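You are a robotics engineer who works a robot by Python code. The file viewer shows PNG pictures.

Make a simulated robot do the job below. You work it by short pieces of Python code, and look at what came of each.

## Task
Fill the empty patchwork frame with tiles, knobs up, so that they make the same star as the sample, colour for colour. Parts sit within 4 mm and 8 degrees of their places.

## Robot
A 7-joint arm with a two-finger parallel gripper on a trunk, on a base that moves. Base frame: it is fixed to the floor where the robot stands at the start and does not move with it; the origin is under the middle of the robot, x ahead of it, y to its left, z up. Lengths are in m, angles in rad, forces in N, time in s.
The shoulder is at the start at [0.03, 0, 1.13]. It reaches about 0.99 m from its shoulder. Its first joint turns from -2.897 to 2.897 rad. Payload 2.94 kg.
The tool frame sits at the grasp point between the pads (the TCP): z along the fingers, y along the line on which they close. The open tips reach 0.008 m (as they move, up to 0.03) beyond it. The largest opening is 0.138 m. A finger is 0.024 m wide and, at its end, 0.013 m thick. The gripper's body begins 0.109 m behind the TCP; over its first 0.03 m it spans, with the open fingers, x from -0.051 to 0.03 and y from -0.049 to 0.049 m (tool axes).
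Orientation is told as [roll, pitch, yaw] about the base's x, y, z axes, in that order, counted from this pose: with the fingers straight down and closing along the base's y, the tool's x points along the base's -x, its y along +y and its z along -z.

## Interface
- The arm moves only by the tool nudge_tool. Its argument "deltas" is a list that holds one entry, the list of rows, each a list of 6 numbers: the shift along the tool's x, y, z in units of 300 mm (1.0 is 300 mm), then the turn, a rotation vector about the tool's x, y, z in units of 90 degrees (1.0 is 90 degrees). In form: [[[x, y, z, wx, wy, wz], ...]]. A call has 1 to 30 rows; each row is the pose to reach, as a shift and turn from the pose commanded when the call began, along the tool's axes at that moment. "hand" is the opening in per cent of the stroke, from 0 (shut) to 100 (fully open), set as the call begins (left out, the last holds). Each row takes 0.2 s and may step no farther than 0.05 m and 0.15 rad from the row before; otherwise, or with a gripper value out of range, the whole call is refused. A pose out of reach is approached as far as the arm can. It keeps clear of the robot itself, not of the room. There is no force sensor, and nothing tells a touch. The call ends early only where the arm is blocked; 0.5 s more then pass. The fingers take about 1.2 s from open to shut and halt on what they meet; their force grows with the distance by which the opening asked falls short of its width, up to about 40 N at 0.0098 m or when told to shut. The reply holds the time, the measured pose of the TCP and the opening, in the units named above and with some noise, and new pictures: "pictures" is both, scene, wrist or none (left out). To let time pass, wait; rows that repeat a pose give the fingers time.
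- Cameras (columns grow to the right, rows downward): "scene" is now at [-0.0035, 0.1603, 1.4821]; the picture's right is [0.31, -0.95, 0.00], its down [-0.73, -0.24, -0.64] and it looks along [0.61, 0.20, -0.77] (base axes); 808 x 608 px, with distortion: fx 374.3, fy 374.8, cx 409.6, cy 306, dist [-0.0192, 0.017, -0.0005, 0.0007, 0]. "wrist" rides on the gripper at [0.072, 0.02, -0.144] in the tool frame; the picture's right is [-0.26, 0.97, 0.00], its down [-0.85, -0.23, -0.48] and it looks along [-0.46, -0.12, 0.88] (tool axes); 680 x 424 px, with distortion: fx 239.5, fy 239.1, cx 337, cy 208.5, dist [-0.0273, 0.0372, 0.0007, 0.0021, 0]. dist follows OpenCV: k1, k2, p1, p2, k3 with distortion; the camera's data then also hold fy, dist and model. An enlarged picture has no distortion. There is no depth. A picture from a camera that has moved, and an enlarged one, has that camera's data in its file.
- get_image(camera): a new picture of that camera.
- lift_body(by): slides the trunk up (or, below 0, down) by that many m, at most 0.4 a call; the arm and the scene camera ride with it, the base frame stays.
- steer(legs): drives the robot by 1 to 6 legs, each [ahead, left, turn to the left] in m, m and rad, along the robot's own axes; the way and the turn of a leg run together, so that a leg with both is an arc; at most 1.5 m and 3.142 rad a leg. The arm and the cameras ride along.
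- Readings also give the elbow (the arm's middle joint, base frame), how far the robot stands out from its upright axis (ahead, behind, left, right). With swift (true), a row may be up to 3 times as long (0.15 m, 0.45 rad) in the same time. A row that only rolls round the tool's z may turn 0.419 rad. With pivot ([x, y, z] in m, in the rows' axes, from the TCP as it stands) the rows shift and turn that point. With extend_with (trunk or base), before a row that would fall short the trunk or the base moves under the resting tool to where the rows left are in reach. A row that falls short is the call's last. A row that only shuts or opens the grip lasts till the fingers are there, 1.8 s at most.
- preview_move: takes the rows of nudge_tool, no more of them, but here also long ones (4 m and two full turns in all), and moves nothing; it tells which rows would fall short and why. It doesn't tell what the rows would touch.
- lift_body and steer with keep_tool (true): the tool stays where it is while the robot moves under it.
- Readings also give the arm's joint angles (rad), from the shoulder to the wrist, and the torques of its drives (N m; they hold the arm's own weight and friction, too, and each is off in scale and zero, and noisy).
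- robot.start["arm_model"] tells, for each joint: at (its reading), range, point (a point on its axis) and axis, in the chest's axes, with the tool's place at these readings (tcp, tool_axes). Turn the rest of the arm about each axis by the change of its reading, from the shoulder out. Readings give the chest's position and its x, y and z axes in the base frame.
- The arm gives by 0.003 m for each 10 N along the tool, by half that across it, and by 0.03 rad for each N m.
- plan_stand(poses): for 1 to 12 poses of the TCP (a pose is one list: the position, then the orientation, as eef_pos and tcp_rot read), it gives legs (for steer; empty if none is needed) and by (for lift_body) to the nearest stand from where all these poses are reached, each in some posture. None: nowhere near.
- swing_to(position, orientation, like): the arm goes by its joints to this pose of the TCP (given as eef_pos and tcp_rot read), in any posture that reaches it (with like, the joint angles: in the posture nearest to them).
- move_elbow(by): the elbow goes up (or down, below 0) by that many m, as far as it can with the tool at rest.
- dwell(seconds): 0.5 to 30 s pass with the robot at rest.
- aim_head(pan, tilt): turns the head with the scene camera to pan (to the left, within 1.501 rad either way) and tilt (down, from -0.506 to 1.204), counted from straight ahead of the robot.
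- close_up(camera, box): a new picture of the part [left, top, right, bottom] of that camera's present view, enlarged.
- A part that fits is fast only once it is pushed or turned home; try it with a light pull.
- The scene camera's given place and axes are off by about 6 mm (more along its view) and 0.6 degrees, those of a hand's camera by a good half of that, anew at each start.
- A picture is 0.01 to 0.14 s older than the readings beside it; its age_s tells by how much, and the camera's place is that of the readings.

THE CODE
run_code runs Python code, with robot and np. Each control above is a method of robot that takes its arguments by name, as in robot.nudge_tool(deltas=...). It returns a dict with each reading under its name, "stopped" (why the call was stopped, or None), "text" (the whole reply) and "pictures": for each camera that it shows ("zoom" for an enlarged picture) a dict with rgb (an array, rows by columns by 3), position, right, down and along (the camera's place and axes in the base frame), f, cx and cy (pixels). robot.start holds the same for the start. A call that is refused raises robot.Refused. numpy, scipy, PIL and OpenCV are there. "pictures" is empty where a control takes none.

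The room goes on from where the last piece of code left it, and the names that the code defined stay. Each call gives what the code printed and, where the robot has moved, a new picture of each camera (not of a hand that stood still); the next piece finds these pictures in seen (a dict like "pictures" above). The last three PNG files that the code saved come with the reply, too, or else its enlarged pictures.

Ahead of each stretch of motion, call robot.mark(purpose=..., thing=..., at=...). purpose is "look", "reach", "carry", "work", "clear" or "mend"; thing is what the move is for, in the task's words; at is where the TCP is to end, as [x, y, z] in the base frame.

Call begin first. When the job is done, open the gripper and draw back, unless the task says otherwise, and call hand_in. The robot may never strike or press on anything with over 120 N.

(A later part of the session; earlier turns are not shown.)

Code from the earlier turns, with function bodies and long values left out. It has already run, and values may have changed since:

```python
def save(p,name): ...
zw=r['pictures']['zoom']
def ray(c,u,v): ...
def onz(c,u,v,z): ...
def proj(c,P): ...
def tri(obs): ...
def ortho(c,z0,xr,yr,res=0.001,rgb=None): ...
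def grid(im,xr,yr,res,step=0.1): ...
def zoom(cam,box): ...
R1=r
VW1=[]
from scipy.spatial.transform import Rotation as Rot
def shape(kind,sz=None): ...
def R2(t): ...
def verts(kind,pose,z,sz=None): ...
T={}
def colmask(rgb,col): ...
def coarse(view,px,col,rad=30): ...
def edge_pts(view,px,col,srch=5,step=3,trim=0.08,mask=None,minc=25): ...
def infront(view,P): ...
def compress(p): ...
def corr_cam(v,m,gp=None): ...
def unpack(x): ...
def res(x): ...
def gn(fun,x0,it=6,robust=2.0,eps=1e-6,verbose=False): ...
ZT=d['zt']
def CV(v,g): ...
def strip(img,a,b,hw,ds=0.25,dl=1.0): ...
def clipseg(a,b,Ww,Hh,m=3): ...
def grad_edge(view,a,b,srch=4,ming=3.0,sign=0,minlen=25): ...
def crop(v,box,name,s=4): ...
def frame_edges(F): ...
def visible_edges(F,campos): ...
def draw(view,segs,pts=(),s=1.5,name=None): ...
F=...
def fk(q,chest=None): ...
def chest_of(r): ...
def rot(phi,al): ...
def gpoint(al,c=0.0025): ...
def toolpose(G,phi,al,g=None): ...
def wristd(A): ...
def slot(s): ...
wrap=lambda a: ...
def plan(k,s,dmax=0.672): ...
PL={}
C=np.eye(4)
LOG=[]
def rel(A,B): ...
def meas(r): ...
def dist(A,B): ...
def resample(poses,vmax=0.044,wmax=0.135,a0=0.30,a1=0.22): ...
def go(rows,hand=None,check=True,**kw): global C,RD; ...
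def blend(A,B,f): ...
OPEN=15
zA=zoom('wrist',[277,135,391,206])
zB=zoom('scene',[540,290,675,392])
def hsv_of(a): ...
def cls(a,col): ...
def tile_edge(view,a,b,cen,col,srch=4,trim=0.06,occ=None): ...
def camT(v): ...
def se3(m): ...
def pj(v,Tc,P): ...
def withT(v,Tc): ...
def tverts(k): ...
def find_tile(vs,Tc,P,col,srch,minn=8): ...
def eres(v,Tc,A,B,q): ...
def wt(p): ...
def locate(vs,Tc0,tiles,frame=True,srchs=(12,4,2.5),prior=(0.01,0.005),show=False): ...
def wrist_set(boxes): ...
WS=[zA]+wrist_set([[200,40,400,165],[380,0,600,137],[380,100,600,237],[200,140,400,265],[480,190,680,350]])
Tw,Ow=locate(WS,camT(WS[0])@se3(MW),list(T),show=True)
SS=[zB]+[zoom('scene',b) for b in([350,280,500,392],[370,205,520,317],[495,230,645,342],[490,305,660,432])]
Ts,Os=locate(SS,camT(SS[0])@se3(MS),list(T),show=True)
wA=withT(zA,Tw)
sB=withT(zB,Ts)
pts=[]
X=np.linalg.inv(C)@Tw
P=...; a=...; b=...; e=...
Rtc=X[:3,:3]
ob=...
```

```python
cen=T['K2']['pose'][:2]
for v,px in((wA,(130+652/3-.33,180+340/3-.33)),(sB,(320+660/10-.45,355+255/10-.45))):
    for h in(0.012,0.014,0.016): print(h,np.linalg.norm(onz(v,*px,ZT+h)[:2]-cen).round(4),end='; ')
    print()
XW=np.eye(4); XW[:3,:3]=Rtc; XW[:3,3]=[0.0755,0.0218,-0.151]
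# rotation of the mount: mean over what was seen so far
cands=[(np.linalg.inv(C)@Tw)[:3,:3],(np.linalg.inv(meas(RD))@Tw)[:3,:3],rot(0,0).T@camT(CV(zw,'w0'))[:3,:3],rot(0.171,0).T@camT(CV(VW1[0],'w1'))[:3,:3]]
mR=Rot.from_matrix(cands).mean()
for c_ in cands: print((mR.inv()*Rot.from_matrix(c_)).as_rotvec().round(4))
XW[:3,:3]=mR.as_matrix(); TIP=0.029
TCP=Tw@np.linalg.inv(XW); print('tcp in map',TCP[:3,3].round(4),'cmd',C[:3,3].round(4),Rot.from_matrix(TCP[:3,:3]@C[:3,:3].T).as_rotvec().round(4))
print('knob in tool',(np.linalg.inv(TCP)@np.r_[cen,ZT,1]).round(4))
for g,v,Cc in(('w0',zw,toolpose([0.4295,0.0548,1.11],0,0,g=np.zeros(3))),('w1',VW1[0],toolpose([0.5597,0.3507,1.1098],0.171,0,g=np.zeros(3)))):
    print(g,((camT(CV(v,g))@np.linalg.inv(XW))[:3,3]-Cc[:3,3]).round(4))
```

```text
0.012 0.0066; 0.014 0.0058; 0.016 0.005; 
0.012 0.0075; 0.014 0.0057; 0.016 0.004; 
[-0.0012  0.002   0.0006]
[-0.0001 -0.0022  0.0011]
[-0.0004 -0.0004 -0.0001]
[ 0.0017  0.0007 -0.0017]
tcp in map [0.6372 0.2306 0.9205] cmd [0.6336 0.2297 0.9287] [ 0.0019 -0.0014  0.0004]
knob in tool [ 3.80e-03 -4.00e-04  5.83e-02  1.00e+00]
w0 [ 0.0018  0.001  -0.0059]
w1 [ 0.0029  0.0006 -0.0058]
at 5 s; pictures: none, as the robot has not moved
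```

```python
def tpose(pose,z):
    A=np.eye(4); A[:2,:2]=R2(pose[2]); A[:3,3]=[pose[0],pose[1],z]; return A
def pverts(kind,A): s=shape(kind); return np.c_[s,np.zeros(len(s))]@A[:3,:3].T+A[:3,3]
def fit_tile(vs,Tc,k,A0,sd=(1e-5,1e-5,0.1,0.005,0.005,1e-5),srchs=(14,4,2.5),show=True):
    """pose of a tile's top face; sd: prior spread of [rx,ry,rz,x,y,z] about A0, in map axes"""
    kind,col=T[k]['kind'],T[k]['col']; m=np.zeros(6); sd=np.array(sd)
    def mk(m):
        A=A0.copy(); A[:3,:3]=Rot.from_rotvec(m[:3]).as_matrix()@A0[:3,:3]; A[:3,3]+=m[3:]; return A
    groups_=vs if isinstance(vs[0],tuple) else [(vs,Tc)]
    for sr in srchs:
        O=[(v,i,p,q,Tg) for vg,Tg in groups_ for v,i,p,q in find_tile(vg,Tg,pverts(kind,mk(m)),col,sr)]
        if not O: return None,None
        def f(m):
            P=pverts(kind,mk(m)); return np.concatenate([eres(v,Tg,P[i],P[(i+1)%len(P)],q)*wt(p) for v,i,p,q,Tg in O]+[m/sd])
        m,cov,r=gn(f,m,it=6,eps=1e-7)
    P=pverts(kind,mk(m)); rr=[np.abs(eres(v,Tg,P[i],P[(i+1)%len(P)],q)).max() for v,i,p,q,Tg in O]
    info=dict(O=O,rr=rr,m=m,sd=np.sqrt(np.diag(cov)),edges=sorted(set(o[1] for o in O)))
    if show: print(f" fit {k}: edges {[(o[1],len(o[2])) for o in O]} max px {max(rr):.2f} shift mm {(m[3:]*1000).round(2)} deg {np.degrees(m[:3]).round(2)} sd mm {(info['sd'][3:]*1000).round(2)}")
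    return mk(m),info
BOX=[[252,120,422,226]]+[[x,y,x+227,y+141] for y in(0,141) for x in(0,226,453)]
HIST=[]; HELD=None
def observe(skip=(),show=True,Wg=None):
    global WS,Tw,Ow,TCP,WL
    WS=wrist_set(BOX); Tc0=(WL if Wg is None else Wg)@C@XW
    Tw,Ow=locate(WS,Tc0,[k for k in T if k not in skip and k!=HELD],srchs=(14,4,2.5))
    TCP=Tw@np.linalg.inv(XW); WL=TCP@np.linalg.inv(C)
    rr=np.array([np.abs(eres(o[0],Tw,o[1],o[2],o[3])).max() for o in Ow])
    HIST.append(dict(C=C.copy(),Tw=Tw.copy(),r=LOG[-1][1],O=[({kk:o[0][kk] for kk in('f','cx','cy')},o[3],o[4],o[5],o[6],None if o[5]=='F' else T[o[5]].get('ver',0)) for o in Ow]))
    if show: print(f" seen {len(Ow)} edges, median {np.median(rr):.2f} px, bad {[(o[5],o[6],round(float(x),1)) for o,x in zip(Ow,rr) if x>1.2]}; map-cmd mm {((TCP[:3,3]-C[:3,3])*1000).round(2)} mrad {(Rot.from_matrix(WL[:3,:3]).as_rotvec()*1000).round(1)}")
WL=TCP@np.linalg.inv(C); HIST.append(dict(C=C.copy(),Tw=Tw.copy(),r=LOG[-1][1],O=[]))
def tocmd(A): return np.linalg.inv(WL)@A
k='K2'; p=T[k]['pose']
Gp=toolpose([p[0],p[1],ZT],np.radians(10),0,g=gpoint(0,0.003)); B=tocmd(Gp); print(rel(C,B))
rows=resample([blend(C,B,s) for s in np.linspace(0,1,20)],vmax=0.02); print(len(rows))
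robot.mark(purpose='reach',thing='pink square tile',at=[float(x) for x in B[:3,3]])
go(rows); go([C.copy()],hand=0,check=False)
observe(skip=[k])
A,info=fit_tile(WS[:1],Tw,k,tpose(p,ZT)); GT=np.linalg.inv(TCP)@A; print(GT.round(4))
save(WS[0],'a.png'); save(zoom('scene',[540,290,675,392]),'b.png')
```

```text
[0.012553633038414244, -0.001276360764549169, 0.08762833254660356, 0.001033793396690034, 0.001070736050170029, 0.00026802058255997926]
4
t 5.6 rows 4 err mm [ 0.1  1.1 -1.9] mrad [ 5.2 -2.8  2.9] open 0.0208 q [0.065, 0.524, -0.131, 1.946, 0.106, 0.675, -0.262] chest z 1.1305
t 6.4 rows 1 err mm [ 0.1  1.3 -1.8] mrad [0.  3.4 1.9] open 0.0121 q [0.061, 0.525, -0.133, 1.943, 0.103, 0.682, -0.258] chest z 1.1305
 seen 40 edges, median 0.30 px, bad []; map-cmd mm [ 3.39  1.3  -8.21] mrad [1.4 2.  0.8]
 fit K2: edges [(0, 39), (1, 40), (2, 13), (3, 15)] max px 0.81 shift mm [0.11 0.1  0.  ] deg [-0.   -0.    0.09] sd mm [0.04 0.05 0.01]
[[-9.999e-01  1.140e-02  3.400e-03 -4.000e-04]
 [ 1.140e-02  9.999e-01  1.000e-04 -2.000e-04]
 [-3.400e-03  1.000e-04 -1.000e+00  3.200e-02]
 [ 0.000e+00  0.000e+00  0.000e+00  1.000e+00]]
at 6 s; pictures: scene, wrist, a.png, b.png
```

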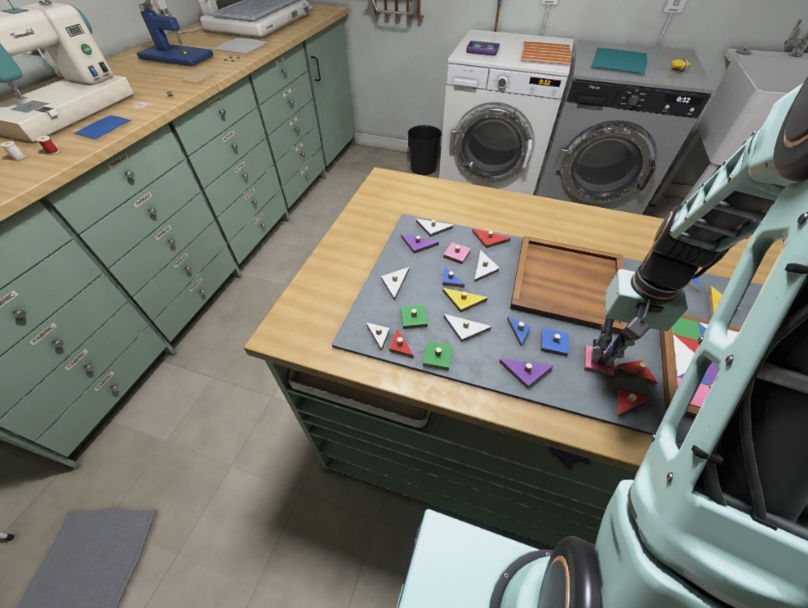

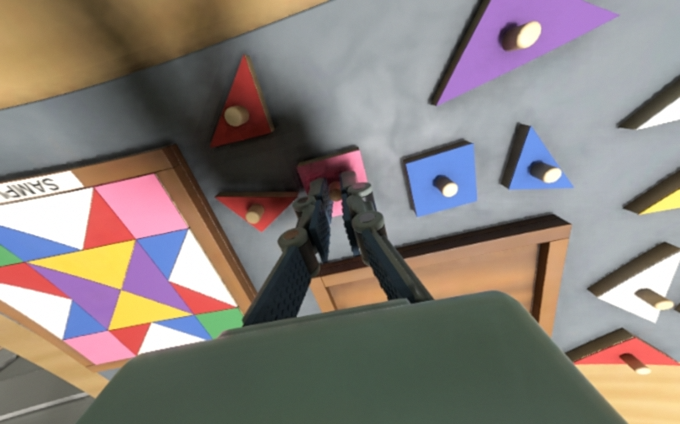

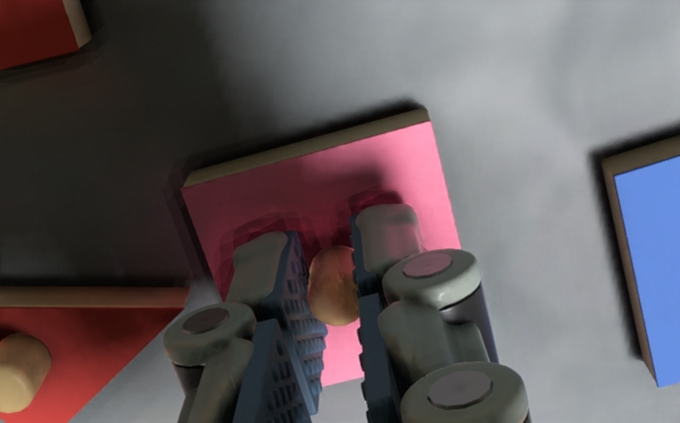

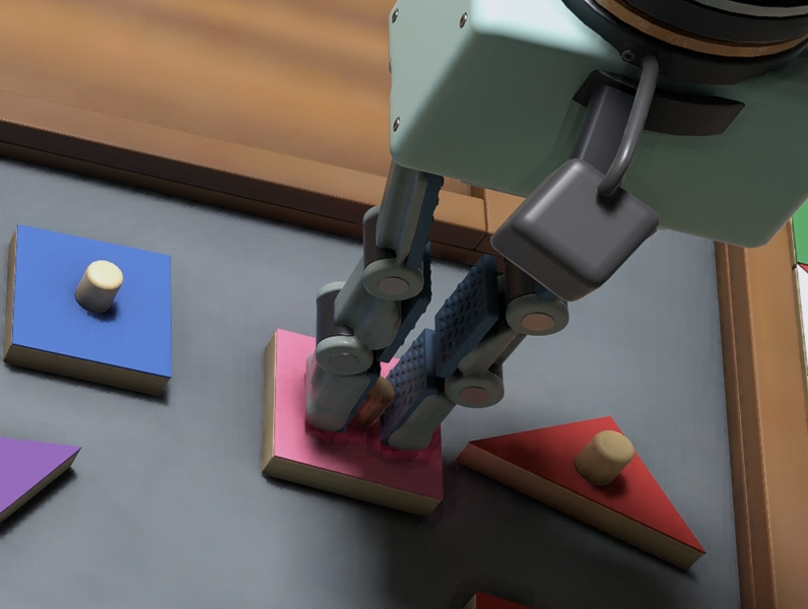

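```python
th_=[]
for vs,Tc in((SS[1:],Ts),(WS[1:],Tw)):
    for kk in T:
        if kk=='K2': continue
        P=tverts(kk)
        for i in range(len(P)):
            a,b=P[i],P[(i+1)%len(P)]; t=(b-a)/np.linalg.norm(b-a); nn=np.array([t[1],-t[0],0]); w=Tc[:3,3]-(a+b)/2
            if w@nn/w[2]<0.5: continue
            for v in vs:
                if ((P-Tc[:3,3])@Tc[:3,2]).min()<0.03: continue
                dz=np.array([0,0,0.010]); q=pj(v,Tc,np.array([a+t*0.006-dz,b-t*0.006-dz])); p=grad_edge(v,q[0],q[1],srch=3,ming=4)
                if len(p)<20: continue
                e=compress(p)[0]; r0=eres(v,Tc,a-dz,b-dz,e).mean(); r1=eres(v,Tc,a-dz*1.1,b-dz*1.1,e).mean(); th_.append(10+r0/(r0-r1))
    print(np.round(np.percentile(th_,[10,25,50,75,90]),2),len(th_)); th_=[]
def arc(A,B,g,za,zb,h=0.035,n=90):
    """tool poses from A to B; the point g rises straight to za, arcs over, and comes straight down from zb"""
    pa=A[:3,3]+A[:3,:3]@g; pb=B[:3,3]+B[:3,:3]@g; za=max(za,pa[2]); zb=max(zb,pb[2]); out=[]
    def ang(M):
        y=M[:3,1]; ph=np.arctan2(-y[0],y[1]); z=Rot.from_euler('z',-ph).apply(M[:3,2]); al=np.arctan2(z[0],-z[2]); return ph,al,Rot.from_matrix(rot(ph,al).T@M[:3,:3]).as_rotvec()
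    a,b=ang(A),ang(B)
    def mk(p,f):
        M=np.eye(4); M[:3,:3]=rot(a[0]+f*(b[0]-a[0]),a[1]+f*(b[1]-a[1]))@Rot.from_rotvec(a[2]*(1-f)+b[2]*f).as_matrix(); M[:3,3]=p-M[:3,:3]@g; return M
    for z in np.linspace(pa[2],za,6)[:-1]: out.append(mk(np.r_[pa[:2],z],0))
    top=max(za,zb)+h
    for s in np.linspace(0,1,n):
        f=3*s*s-2*s**3; z=(1-s)**3*za+3*s*(1-s)*top+s**3*zb; out.append(mk(np.r_[pa[:2]+f*(pb[:2]-pa[:2]),z],f))
    for z in np.linspace(zb,pb[2],6)[1:]: out.append(mk(np.r_[pb[:2],z],1))
    return out
HELD='K2'; ZS=0.8688; HOV=0.0145
tg=slot('nl'); off=R2(F[2])@np.array([0.001,-0.001])
Bm=tpose([tg[0]+off[0],tg[1]+off[1],tg[2]],ZS+HOV)@np.linalg.inv(GT); B=tocmd(Bm); dzm=WL[2,3]
dzm=(TCP-C)[2,3]
rows=resample(arc(C,B,GT[:3,3],0.892-dzm,0.897-dzm)); print(np.array([(WL@A@GT)[:3,3] for A in rows]).round(3))
robot.mark(purpose='carry',thing='pink square tile',at=[float(x) for x in B[:3,3]])
go(rows); observe()
A,info=fit_tile(WS[:1],Tw,k,TCP@GT,sd=(.003,.003,.05,.002,.002,.0003))
def inframe(A): return np.r_[(A[:2,3]-F[:2])@R2(F[2]),wrap(np.arctan2(A[1,0],A[0,0])-F[2])]
print('tile in frame',inframe(A),A[2,3],A[:3,2])
save(WS[0],'a.png'); save(zoom('scene',[480,230,615,332]),'b.png')
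```

```text
[11.24 11.29 11.36 11.47 11.53] 17
[10.32 10.36 10.43 10.96 11.27] 3
[[0.634 0.23  0.877]
 [0.639 0.239 0.907]
 [0.66  0.274 0.919]
 [0.682 0.311 0.923]
 [0.704 0.348 0.921]
 [0.724 0.381 0.912]
 [0.731 0.393 0.893]
 [0.731 0.393 0.883]]
t 8.4 rows 8 err mm [-0.5  2.  -1.5] mrad [ 0.7 -0.6  2.2] open 0.0121 q [-0.183, 0.752, -0.094, 1.442, 0.077, 0.953, 0.059] chest z 1.1305
 seen 45 edges, median 0.33 px, bad [('R2', 0, 1.7), ('F', 'left_it', 2.0), ('F', 'left_it', 1.5), ('F', 'left_ot', 3.1), ('F', 'left_ot', 2.3), ('F', 'near_it', 2.0), ('F', 'near_it', 1.2), ('F', 'near_it', 1.6), ('F', 'near_ot', 2.7)]; map-cmd mm [ 2.28  3.39 -8.46] mrad [-0.3  1.3  2.6]
 fit K2: edges [(0, 38), (1, 34), (3, 14)] max px 0.41 shift mm [-0.1  -0.13  0.22] deg [ 0.03 -0.09 -0.32] sd mm [0.1  0.07 0.26]
tile in frame [-0.07831322  0.0796456  -0.00365592] 0.8832473598222067 [-0.00226323  0.00111059  0.99999682]
at 8 s; pictures: scene, wrist, a.png, b.png
```

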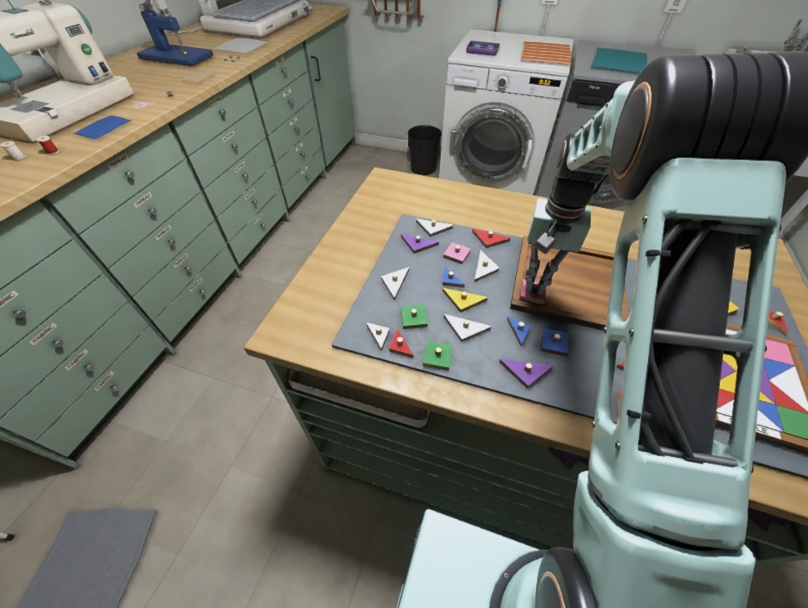

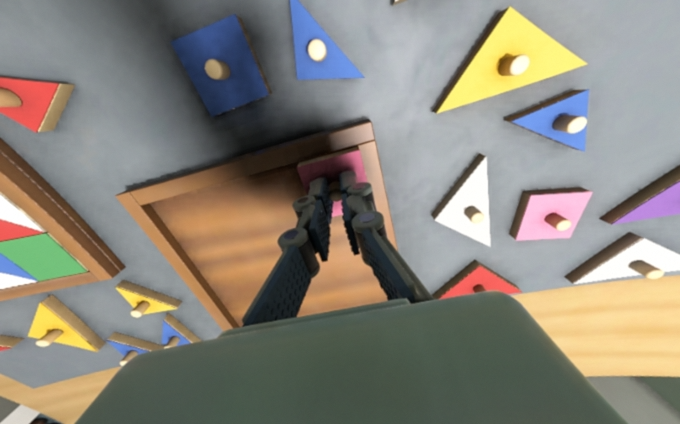

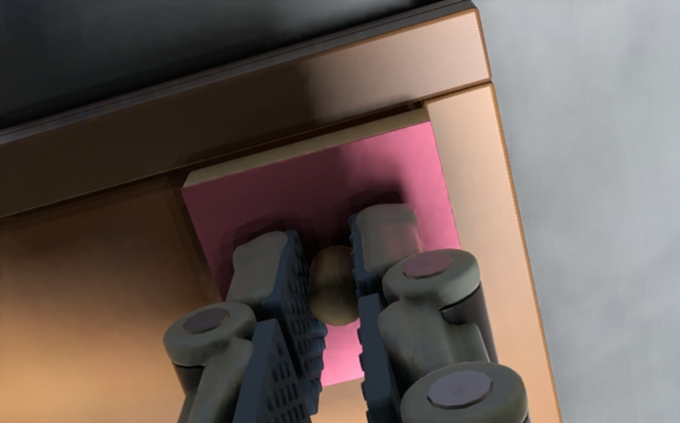

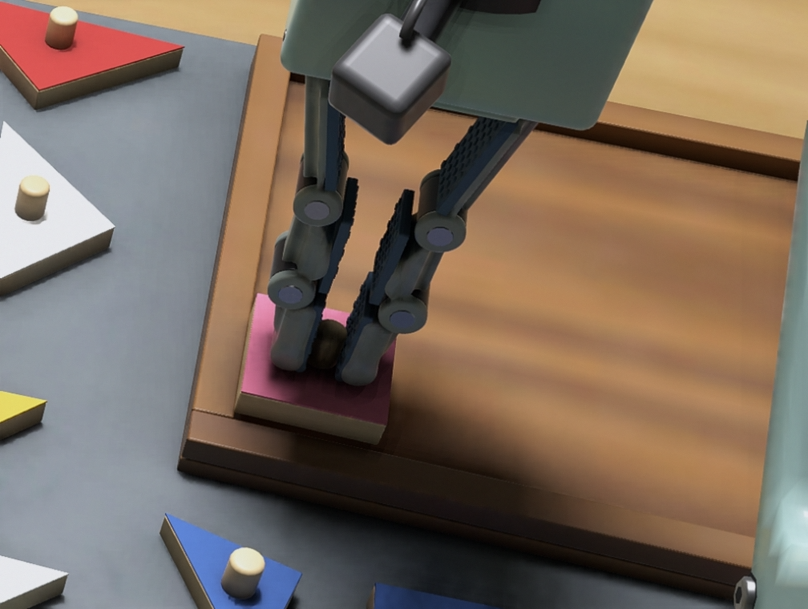

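```python
def overlay(v,Tc,name,extra=(),s=2,O=None):
    segs=[]; E=frame_edges(F)
    for e in visible_edges(F,Tc[:3,3]):
        if ((E[e]-Tc[:3,3])@Tc[:3,2]).min()>0.02: segs.append(pj(v,Tc,E[e]))
    for P in [tverts(k) for k in T if k!=HELD]+list(extra):
        if ((P-Tc[:3,3])@Tc[:3,2]).min()<0.03: continue
        px=pj(v,Tc,P); segs+=[(px[i],px[(i+1)%len(px)]) for i in range(len(px))]
    pts=[p for o in (O or []) if o[0] is v for p in o[7]]
    vv=dict(v); vv['rgb']=(255*(v['rgb']/255.)**0.75).astype(np.uint8); draw(vv,segs,pts,s=s,name=name)
overlay(WS[0],Tw,'a.png',[pverts('q',A)],O=Ow)
E=frame_edges(F)
for o in Ow:
    if o[5]=='F':
        P=onz(withT(o[0],Tw),o[3][:,0],o[3][:,1],E[o[6]][0,2]); q=(P[:,:2]-F[:2])@R2(F[2]); print(o[6],[id(v) for v in WS].index(id(o[0])),len(o[7]),(q*1000).round(2).tolist())
zc6=zoom('wrist',[310,110,424,181]); overlay(zc6,Tw,'b.png',[pverts('q',A)]); save(zc6,'c.png')
```

```text
left_it 0 49 [[-63.55, 105.49], [-95.25, 105.49]]
left_it 5 42 [[-42.04, 105.13], [-97.65, 105.5]]
left_ot 0 115 [[-40.52, 119.0], [-89.03, 118.96]]
left_ot 5 110 [[-16.98, 119.04], [-83.69, 118.95]]
near_it 0 135 [[-104.67, 81.38], [-104.74, 30.45]]
near_it 4 87 [[-105.45, -28.07], [-105.06, -80.45]]
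near_it 5 111 [[-104.64, 79.73], [-104.71, 23.71]]
near_ot 0 120 [[-119.62, 87.21], [-119.8, 32.11]]
near_ot 2 24 [[-118.9, 109.46], [-119.79, 75.51]]
near_ot 4 104 [[-119.37, -30.44], [-119.54, -89.66]]
near_ot 5 72 [[-119.73, 43.81], [-119.78, 7.39]]
right_it 4 87 [[-82.01, -105.49], [-28.86, -105.29]]
right_ot 4 101 [[-94.89, -119.82], [-35.44, -119.8]]
right_ib 4 83 [[-72.74, -105.0], [-18.34, -104.99]]
at 8 s; pictures: a.png, b.png, c.png
```

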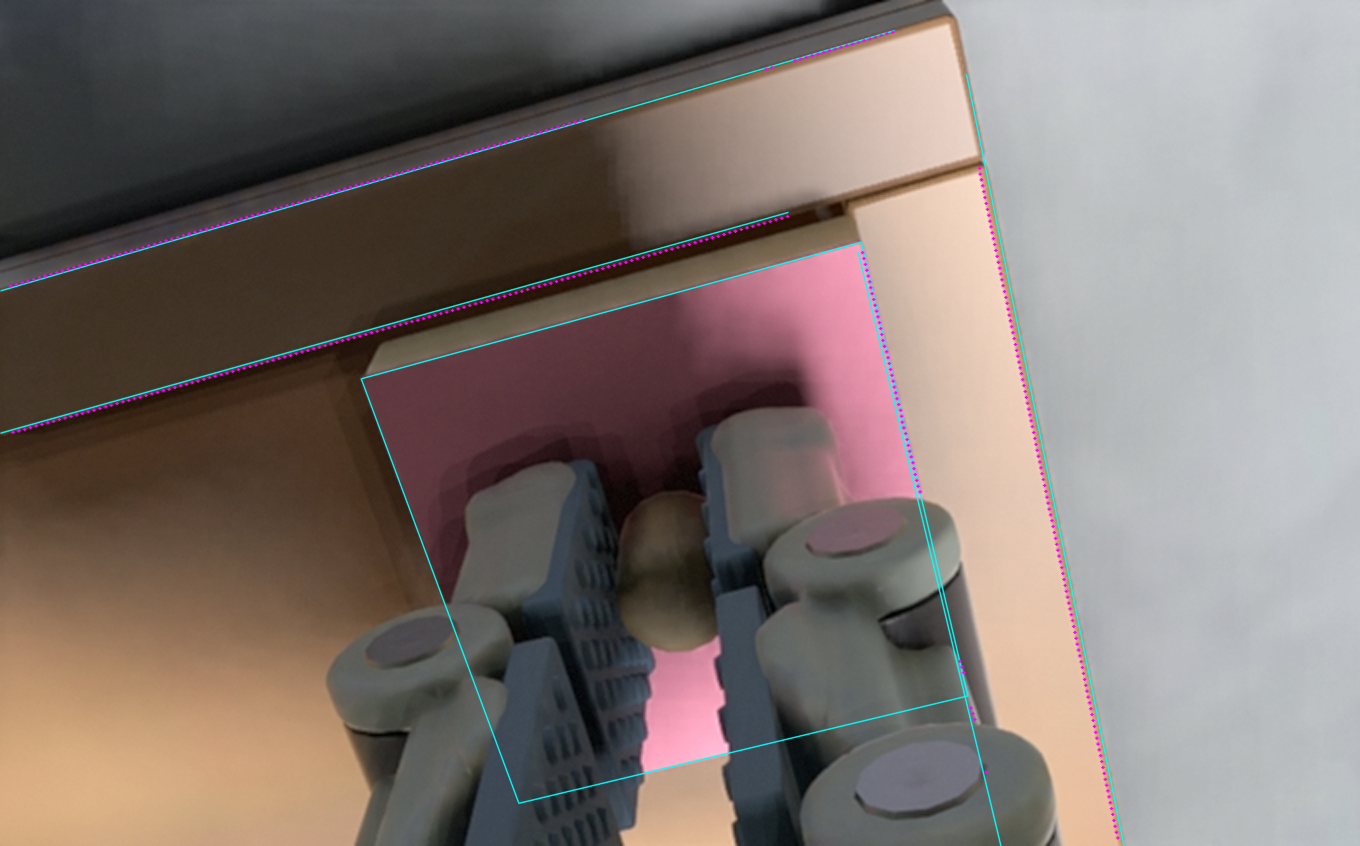

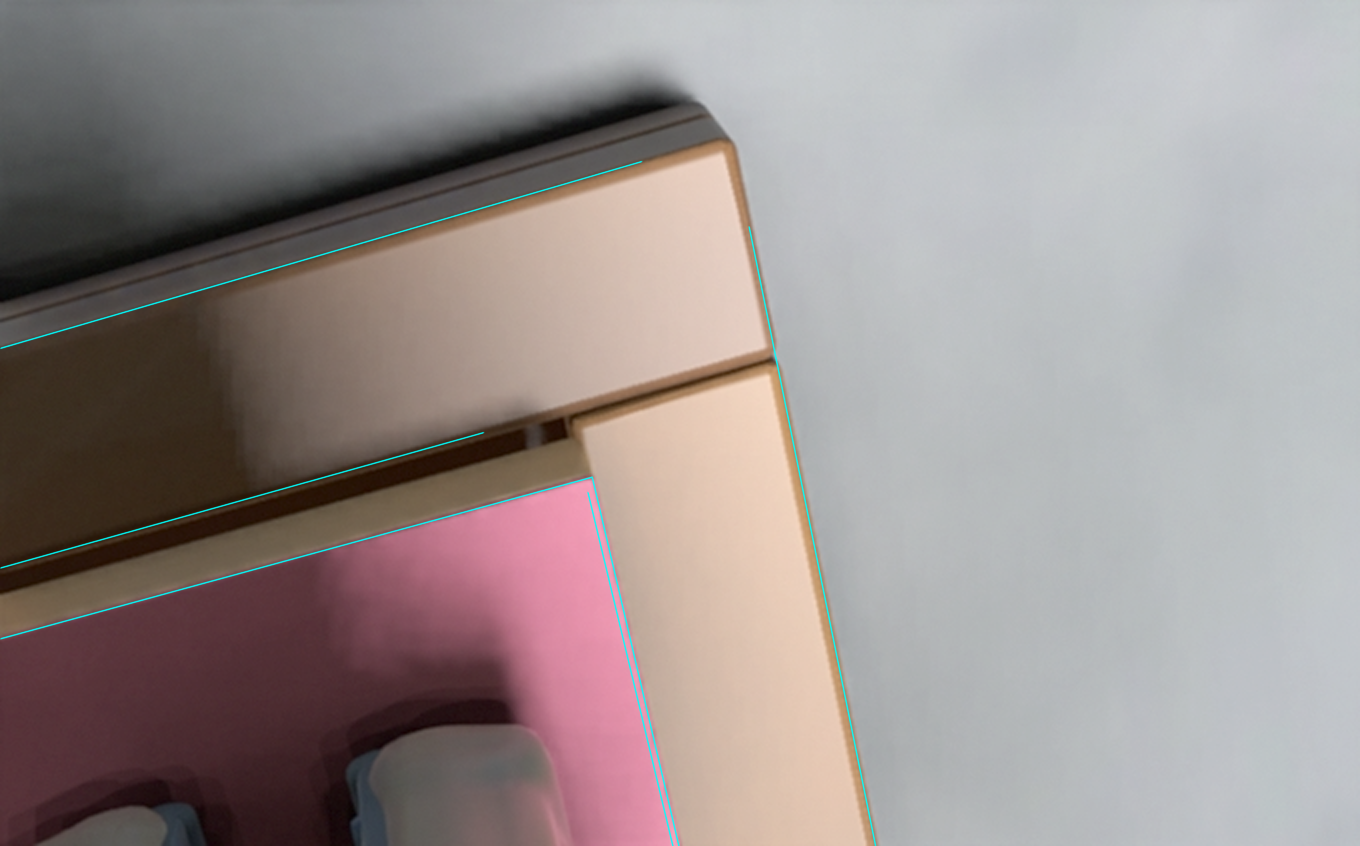

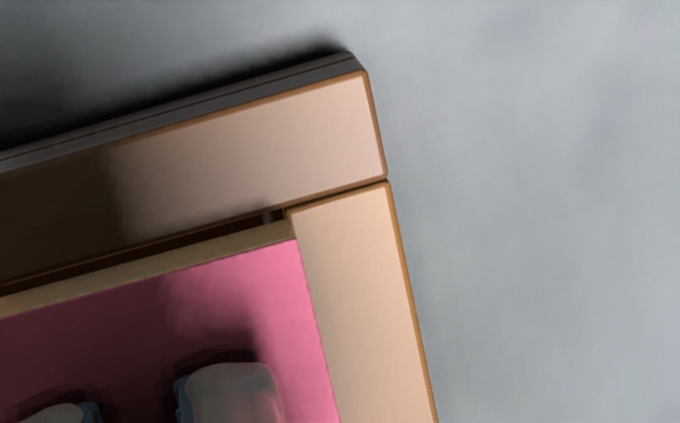

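```python
def ftarget(s,da=0,db=0,dth=0):
    p=slot(s); p[:2]+=R2(F[2])@np.array([da,db]); p[2]+=dth; return p
def lower(A,tg,off,press=0.0006):
    """A: tile now (map); tg: its place; off: side step (frame axes) kept on the way down"""
    G=np.linalg.inv(TCP)@A; o=R2(F[2])@np.array(off); z0=A[2,3]; po=np.r_[tg[:2]+o,tg[2]]
    W_=[(po,z0-0.001),(po,ZS+0.0105),(po,ZS+0.006),(po,ZS+0.002)]
    if np.linalg.norm(o)>1e-4: W_+=[(tg,ZS+0.0007)]
    W_+=[(tg,ZS-press)]
    return [tocmd(tpose(p,z)@np.linalg.inv(G)) for p,z in W_]
def show_held(k,G,sdz=0.0003):
    A,info=fit_tile(WS[:1],Tw,k,TCP@G,sd=(.003,.003,.05,.002,.002,sdz)); q=inframe(A)
    print(f" tile in frame mm {(q[:2]*1000).round(2)} deg {np.degrees(q[2]):.2f} top-ZS mm {(A[2,3]-ZS)*1000:.2f} tilt mrad {(A[:2,2]*1000).round(1)}"); return A,info
ZS=0.869; G2=np.linalg.inv(TCP)@A
rows=lower(A,ftarget('nl'),(0.001,-0.001))
robot.mark(purpose='carry',thing='pink square tile',at=[float(x) for x in rows[-1][:3,3]])
go(rows); observe(); A,info=show_held(k,G2,0.001)
overlay(WS[0],Tw,'a.png',[pverts('q',A)]); save(zoom('scene',[480,230,615,332]),'b.png')
```

```text
t 9.7 rows 6 err mm [0.2 1.9 0.9] mrad [-2.3 -3.2 -1.4] open 0.0121 q [-0.178, 0.775, -0.094, 1.443, 0.077, 0.93, 0.054] chest z 1.1305
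 seen 42 edges, median 0.32 px, bad [('R2', 0, 2.3), ('F', 'left_it', 2.6), ('F', 'left_it', 1.7), ('F', 'left_ot', 3.3), ('F', 'left_ot', 2.5), ('F', 'near_it', 1.5), ('F', 'near_it', 1.2), ('F', 'near_ot', 2.8)]; map-cmd mm [ 3.33  1.45 -6.68] mrad [-2.5 -1.2 -0.8]
 fit K2: edges [(0, 39), (1, 28), (3, 14)] max px 0.06 shift mm [-0.07  0.09  0.13] deg [ 0.   -0.01  0.17] sd mm [0.18 0.09 0.46]
 tile in frame mm [-77.92  76.51] deg -0.02 top-ZS mm 1.32 tilt mrad [-2.5  2.2]
at 10 s; pictures: scene, wrist, a.png, b.png
```

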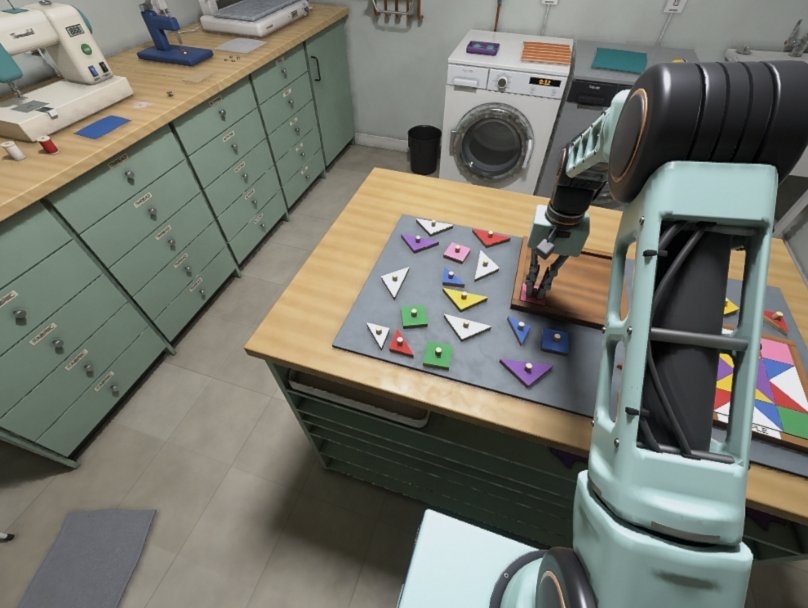

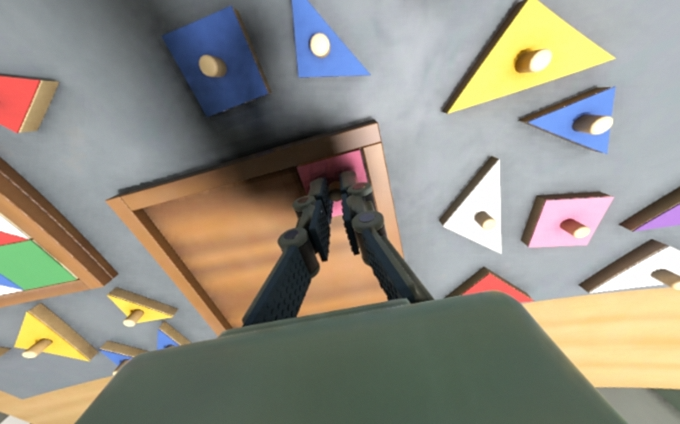

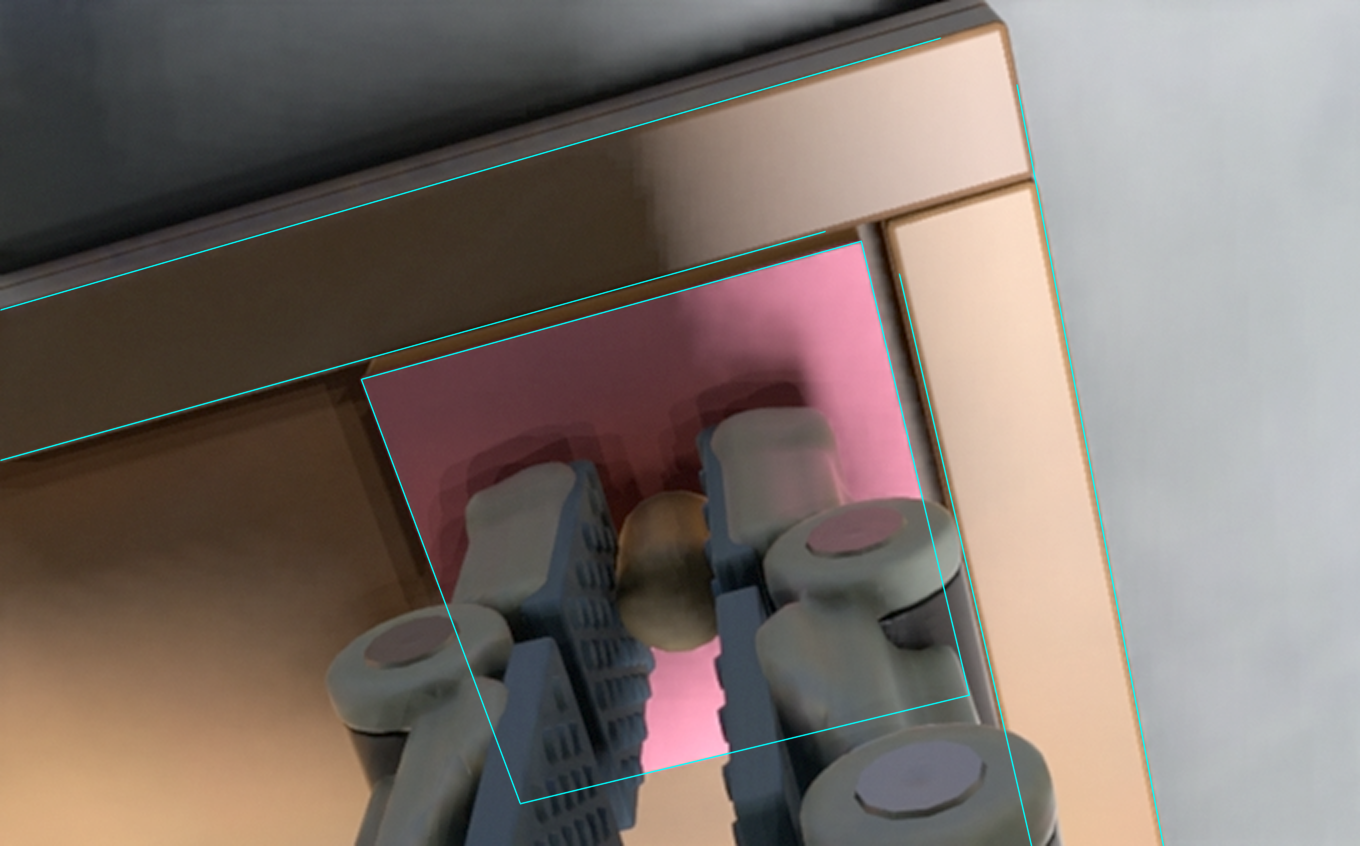

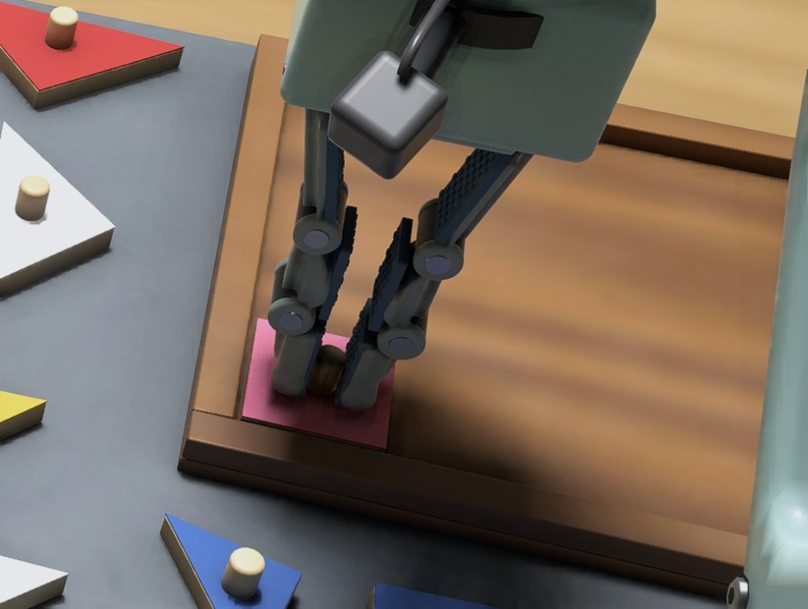

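```python
ZS=0.8701
def shifted(A,da,db,dz,dth=0,about=None):
    B=A.copy(); 
    if dth:
        Rz=Rot.from_euler('z',dth).as_matrix(); c=A[:3,3] if about is None else about; B[:3,:3]=Rz@A[:3,:3]; B[:3,3]=c+Rz@(A[:3,3]-c)
    B[:2,3]+=R2(F[2])@np.array([da,db]); B[2,3]+=dz; return B
rows=[shifted(C,0,0.0004,0.0022),shifted(C,-0.0003,0.0013,0.0022),shifted(C,-0.0003,0.0013,0.0015)]
go(rows); observe(); A,info=show_held(k,G2,0.0003)
save(WS[0],'a.png')
```

```text
t 10.5 rows 3 err mm [0.4 0.1 1.5] mrad [-0.2 -3.8 -1.4] open 0.0121 q [-0.18, 0.766, -0.093, 1.452, 0.077, 0.927, 0.056] chest z 1.1305
 seen 46 edges, median 0.36 px, bad [('R2', 0, 2.0), ('F', 'left_it', 2.8), ('F', 'left_it', 1.9), ('F', 'left_ot', 3.3), ('F', 'left_ot', 2.4), ('F', 'near_it', 1.4), ('F', 'near_it', 1.2), ('F', 'near_it', 4.3), ('F', 'near_ot', 2.7)]; map-cmd mm [ 2.59  1.21 -6.41] mrad [-1.  -3.2 -0.9]
 fit K2: edges [(0, 39), (1, 27), (3, 15)] max px 0.05 shift mm [-0.08  0.16  0.04] deg [-0.   -0.02  0.1 ] sd mm [0.11 0.07 0.26]
 tile in frame mm [-78.92  77.83] deg -0.10 top-ZS mm 1.89 tilt mrad [-4.7  0.7]
at 10 s; pictures: scene, wrist, a.png
```

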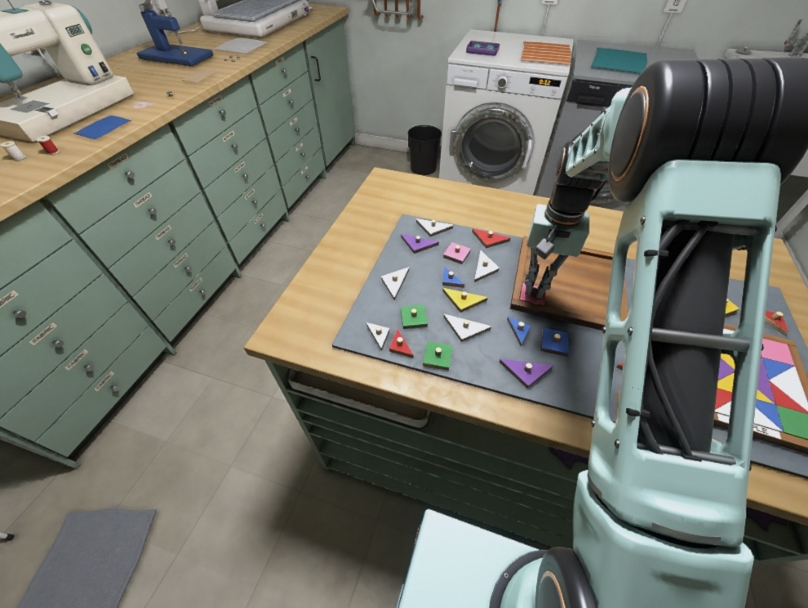

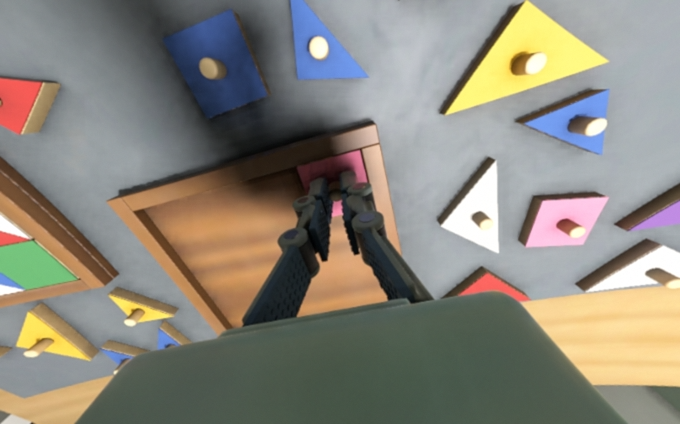

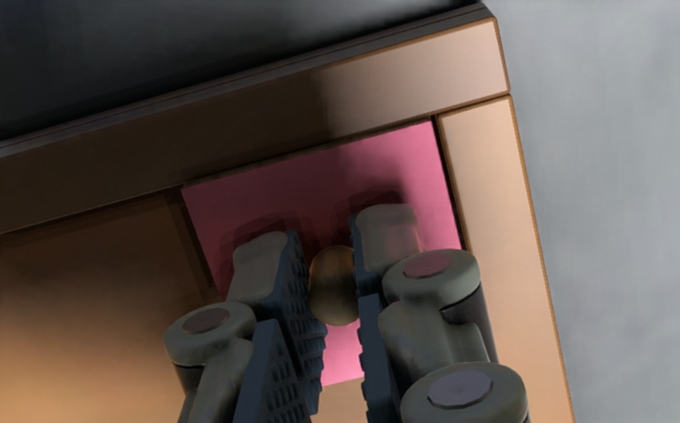

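```python
CH=np.eye(4); CH[:2,:2]=R2(0.1715); CH[:3,3]=[0.146,0.2225,1.13]
print('start',((fk(R1['joint angles'],CH)[:3,3]-[0.5597,0.3507,1.1098])*1000).round(2))
for Cc,r in LOG:
    M=fk(r['joint angles'],CH); print(r['t'],'fk-cmd',((M[:3,3]-Cc[:3,3])*1000).round(2),(Rot.from_matrix(M[:3,:3]@Cc[:3,:3].T).as_rotvec()*1000).round(1),'chest',r['chest position'],r['trunk travel left (down, up)'],r['joint torques'])
for h in HIST:
    M=fk(h['r']['joint angles'],CH); Tt=h['Tw']@np.linalg.inv(XW); print(h['r']['t'],'vis-fk',((Tt[:3,3]-M[:3,3])*1000).round(2),(Rot.from_matrix(Tt[:3,:3]@M[:3,:3].T).as_rotvec()*1000).round(1))
print(WS[0]['age_s'],WS[0]['position'])
```

```text
start [-0.11 -0.24  0.77]
4.6 fk-cmd [-0.12 -1.48 -1.07] [ 0.4 -1.8 -3.1] chest [0.1468, 0.2243, 1.1305] [-0.35, 0.104] [0.19, -15.99, -0.7, -5.81, -0.07, -0.14, 0.07]
5.6 fk-cmd [ 0.49 -1.2  -1.02] [ 2.6 -4.3 -1.9] chest [0.1467, 0.2243, 1.1305] [-0.35, 0.104] [-0.29, -16.22, -0.69, -5.63, 0.04, -0.14, 0.04]
6.4 fk-cmd [-0.09 -0.72 -0.68] [ 0.2  0.7 -1.1] chest [0.1468, 0.2243, 1.1305] [-0.35, 0.104] [0.03, -16.06, -0.77, -5.64, 0.02, -0.05, 0.06]
8.4 fk-cmd [-1.6   1.64 -1.37] [-0.   0.   2.1] chest [0.1468, 0.2242, 1.1305] [-0.35, 0.104] [0.56, -21.35, -0.52, -6.84, 0.11, -0.11, -0.03]
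9.7 fk-cmd [ 0.23 -0.37 -0.04] [-3.9 -2.  -1.5] chest [0.1465, 0.2242, 1.1305] [-0.35, 0.104] [0.81, -19.49, -0.88, -6.87, 0.0, -0.43, 0.03]
10.5 fk-cmd [-0.95 -0.39  0.9 ] [-2.  -4.5 -1.4] chest [0.1468, 0.2242, 1.1305] [-0.35, 0.104] [-0.01, -20.64, -0.69, -6.84, -0.05, 0.17, 0.09]
4.6 vis-fk [ 3.73  2.47 -7.14] [1.5 0.4 3.5]
6.4 vis-fk [ 3.47  2.02 -7.53] [1.2 1.3 1.9]
8.4 vis-fk [ 3.89  1.75 -7.09] [-0.2  1.2  0.5]
9.7 vis-fk [ 3.1   1.82 -6.64] [1.4 0.9 0.7]
10.5 vis-fk [ 3.54  1.6  -7.32] [1.  1.3 0.5]
0.048 [0.6512 0.3985 1.054 ]
at 10 s; pictures: none, as the robot has not moved
```

```python
rows=[shifted(C,0.0002,0.0008,-0.0010),shifted(C,0.0002,0.0008,-0.0028)]
go(rows); observe(); A,info=show_held(k,G2,0.0003)
def fkerr():
    Cc,r=LOG[-1]; M=fk(r['joint angles'],CH); print('   fk-cmd',((M[:3,3]-Cc[:3,3])*1000).round(2),(Rot.from_matrix(M[:3,:3]@Cc[:3,:3].T).as_rotvec()*1000).round(1),r['joint torques'])
fkerr(); save(WS[0],'a.png')
```

```text
t 11.0 rows 2 err mm [0.6 0.4 2.3] mrad [-2.3 -3.2 -1.4] open 0.0121 q [-0.18, 0.773, -0.093, 1.445, 0.077, 0.929, 0.058] chest z 1.1305
 seen 43 edges, median 0.29 px, bad [('R2', 0, 2.2), ('F', 'left_it', 2.6), ('F', 'left_it', 2.2), ('F', 'left_ot', 3.4), ('F', 'left_ot', 2.5), ('F', 'near_it', 1.5), ('F', 'near_it', 4.4), ('F', 'near_ot', 2.8)]; map-cmd mm [ 3.05  0.88 -5.49] mrad [-1.6 -1.4 -0.7]
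 fit K2: edges [(0, 39), (1, 28), (3, 15)] max px 0.08 shift mm [-0.05  0.15 -0.04] deg [0.   0.02 0.16] sd mm [0.1  0.07 0.26]
 tile in frame mm [-78.35  78.19] deg -0.03 top-ZS mm -0.07 tilt mrad [-2.4  1.3]
   fk-cmd [ 0.05 -0.85  1.79] [-2.9 -2.7 -2.9] [-0.15, -19.78, -0.78, -7.1, 0.0, -0.2, 0.0]
at 11 s; pictures: scene, wrist, a.png
```

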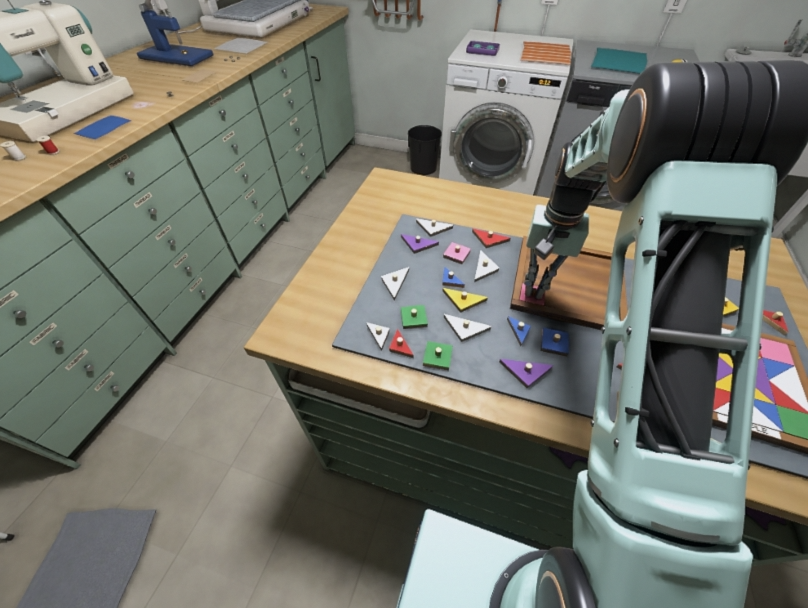

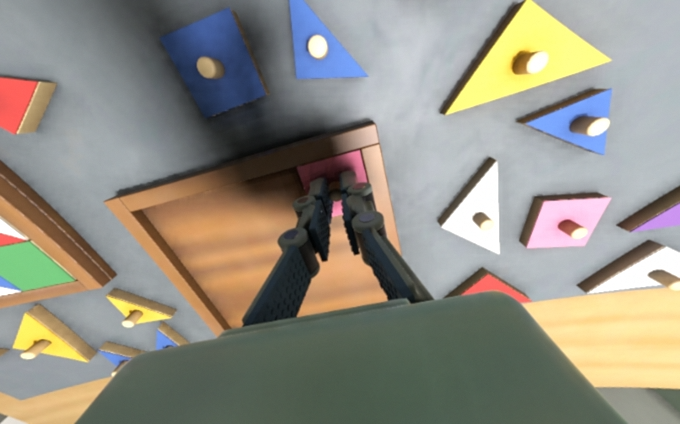

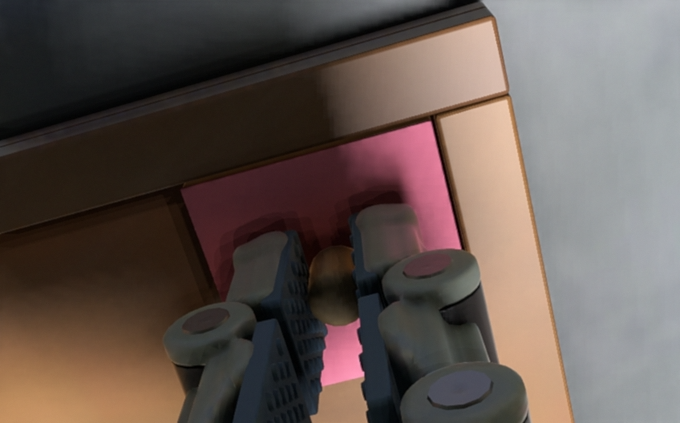

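```python
NAME={'K':'pink','G':'green','W':'white','B':'blue','R':'red','Y':'yellow','P':'purple'}
def nm(k): return NAME[k[0]]+{'q':' square',"s":' small triangle','l':' large triangle'}[T[k]['kind']]+' tile'
def at(A): return [round(float(x),4) for x in A[:3,3]]
WG=np.eye(4); WG[:3,3]=[0.0027,0.0010,-0.0063]
PLACED={}
def remeasure(k,vs=None,Tc=None,show=True):
    A,info=fit_tile(WS if vs is None else vs,Tw if Tc is None else Tc,k,tpose(T[k]['pose'],T[k]['z']),sd=(1e-5,1e-5,.02,.002,.002,1e-5),srchs=(8,3,2.5),show=show)
    if A is not None: T[k]['pose']=np.array([A[0,3],A[1,3],np.arctan2(A[1,0],A[0,0])])
    return info
def report(k):
    p=T[k]['pose']; s=slot(PLACED[k]); e=(p[:2]-s[:2])@R2(F[2]); dth=wrap(p[2]-s[2])
    if T[k]['kind']=='q': dth=(dth+np.pi/4)%(np.pi/2)-np.pi/4
    return f"{k}->{PLACED[k]} off mm {(e*1000).round(2)} deg {np.degrees(dth):.2f}"
def release(k,s,A):
    global HELD
    rows=[C.copy(),shifted(C,0,0,0.005),shifted(C,0,0,0.017)]
    robot.mark(purpose='clear',thing=nm(k),at=at(rows[-1]))
    go(rows,hand=OPEN); fkerr(); HELD=None; PLACED[k]=s
    T[k]['pose']=np.array([A[0,3],A[1,3],np.arctan2(A[1,0],A[0,0])]); T[k]['z']=ZS; T[k]['ver']=1
    observe(skip=[k]); remeasure(k); print(' ',report(k))
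def reach(k,up=0.016):
    global WL
    p=T[k]['pose']; pl=PL[k]; g=gpoint(pl['al'],0.003)
    B=np.linalg.inv(WG)@toolpose([p[0],p[1],ZT+up],pl['phi'],pl['al'],g=g); dz=WG[2,3]
    rows=resample(arc(C,B,np.array([0,0,TIP]),0.892-dz,0.889-dz,h=0.03),a1=0.14)
    robot.mark(purpose='reach',thing=nm(k),at=at(shifted(B,0,0,-up)))
    go(rows); fkerr(); WL=WG.copy(); observe()
release('K2','nl',A)
reach('G1'); save(WS[0],'a.png')
```

```text
t 12.3 rows 3 err mm [ 0.8  1.6 -1.3] mrad [-2.3 -3.2 -1.4] open 0.0205 q [-0.183, 0.75, -0.094, 1.438, 0.075, 0.96, 0.061] chest z 1.1305
   fk-cmd [-0.77  0.54  0.14] [-2.6 -1.5 -2.1] [0.18, -20.65, -0.56, -6.73, -0.02, 0.05, 0.04]
 seen 44 edges, median 0.35 px, bad [('R2', 0, 1.6), ('F', 'left_it', 5.7), ('F', 'left_it', 4.1), ('F', 'left_ot', 2.8), ('F', 'left_ot', 2.2), ('F', 'near_it', 1.6), ('F', 'near_it', 4.6), ('F', 'near_ot', 2.7)]; map-cmd mm [ 3.13  2.47 -6.77] mrad [-3.  -1.5 -1.3]
 fit K2: edges [(1, 35), (3, 31), (0, 22), (1, 24), (3, 23)] max px 0.10 shift mm [-0.2   1.44  0.  ] deg [ 0.   -0.    0.07] sd mm [0.03 0.07 0.01]
  K2->nl off mm [0.32 1.05] deg 0.04
t 14.8 rows 10 err mm [ 0.2  0.5 -0.6] mrad [-4.5  2.9  0.1] open 0.0205 q [-0.571, 0.653, 0.042, 1.644, -0.033, 0.85, 0.188] chest z 1.1305
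   fk-cmd [-0.87  0.01 -0.06] [-2.9  3.9 -1.2] [0.86, -18.64, 0.15, -6.01, 0.09, -0.13, 0.0]
 seen 53 edges, median 0.19 px, bad [('BQ', 0, 2.7), ('K2', 0, 4.6), ('K2', 2, 5.1), ('F', 'left_it', 3.2), ('F', 'left_ot', 1.3)]; map-cmd mm [ 2.37  1.74 -7.24] mrad [-4.4  4.3 -0.5]
at 15 s; pictures: scene, wrist, a.png
```

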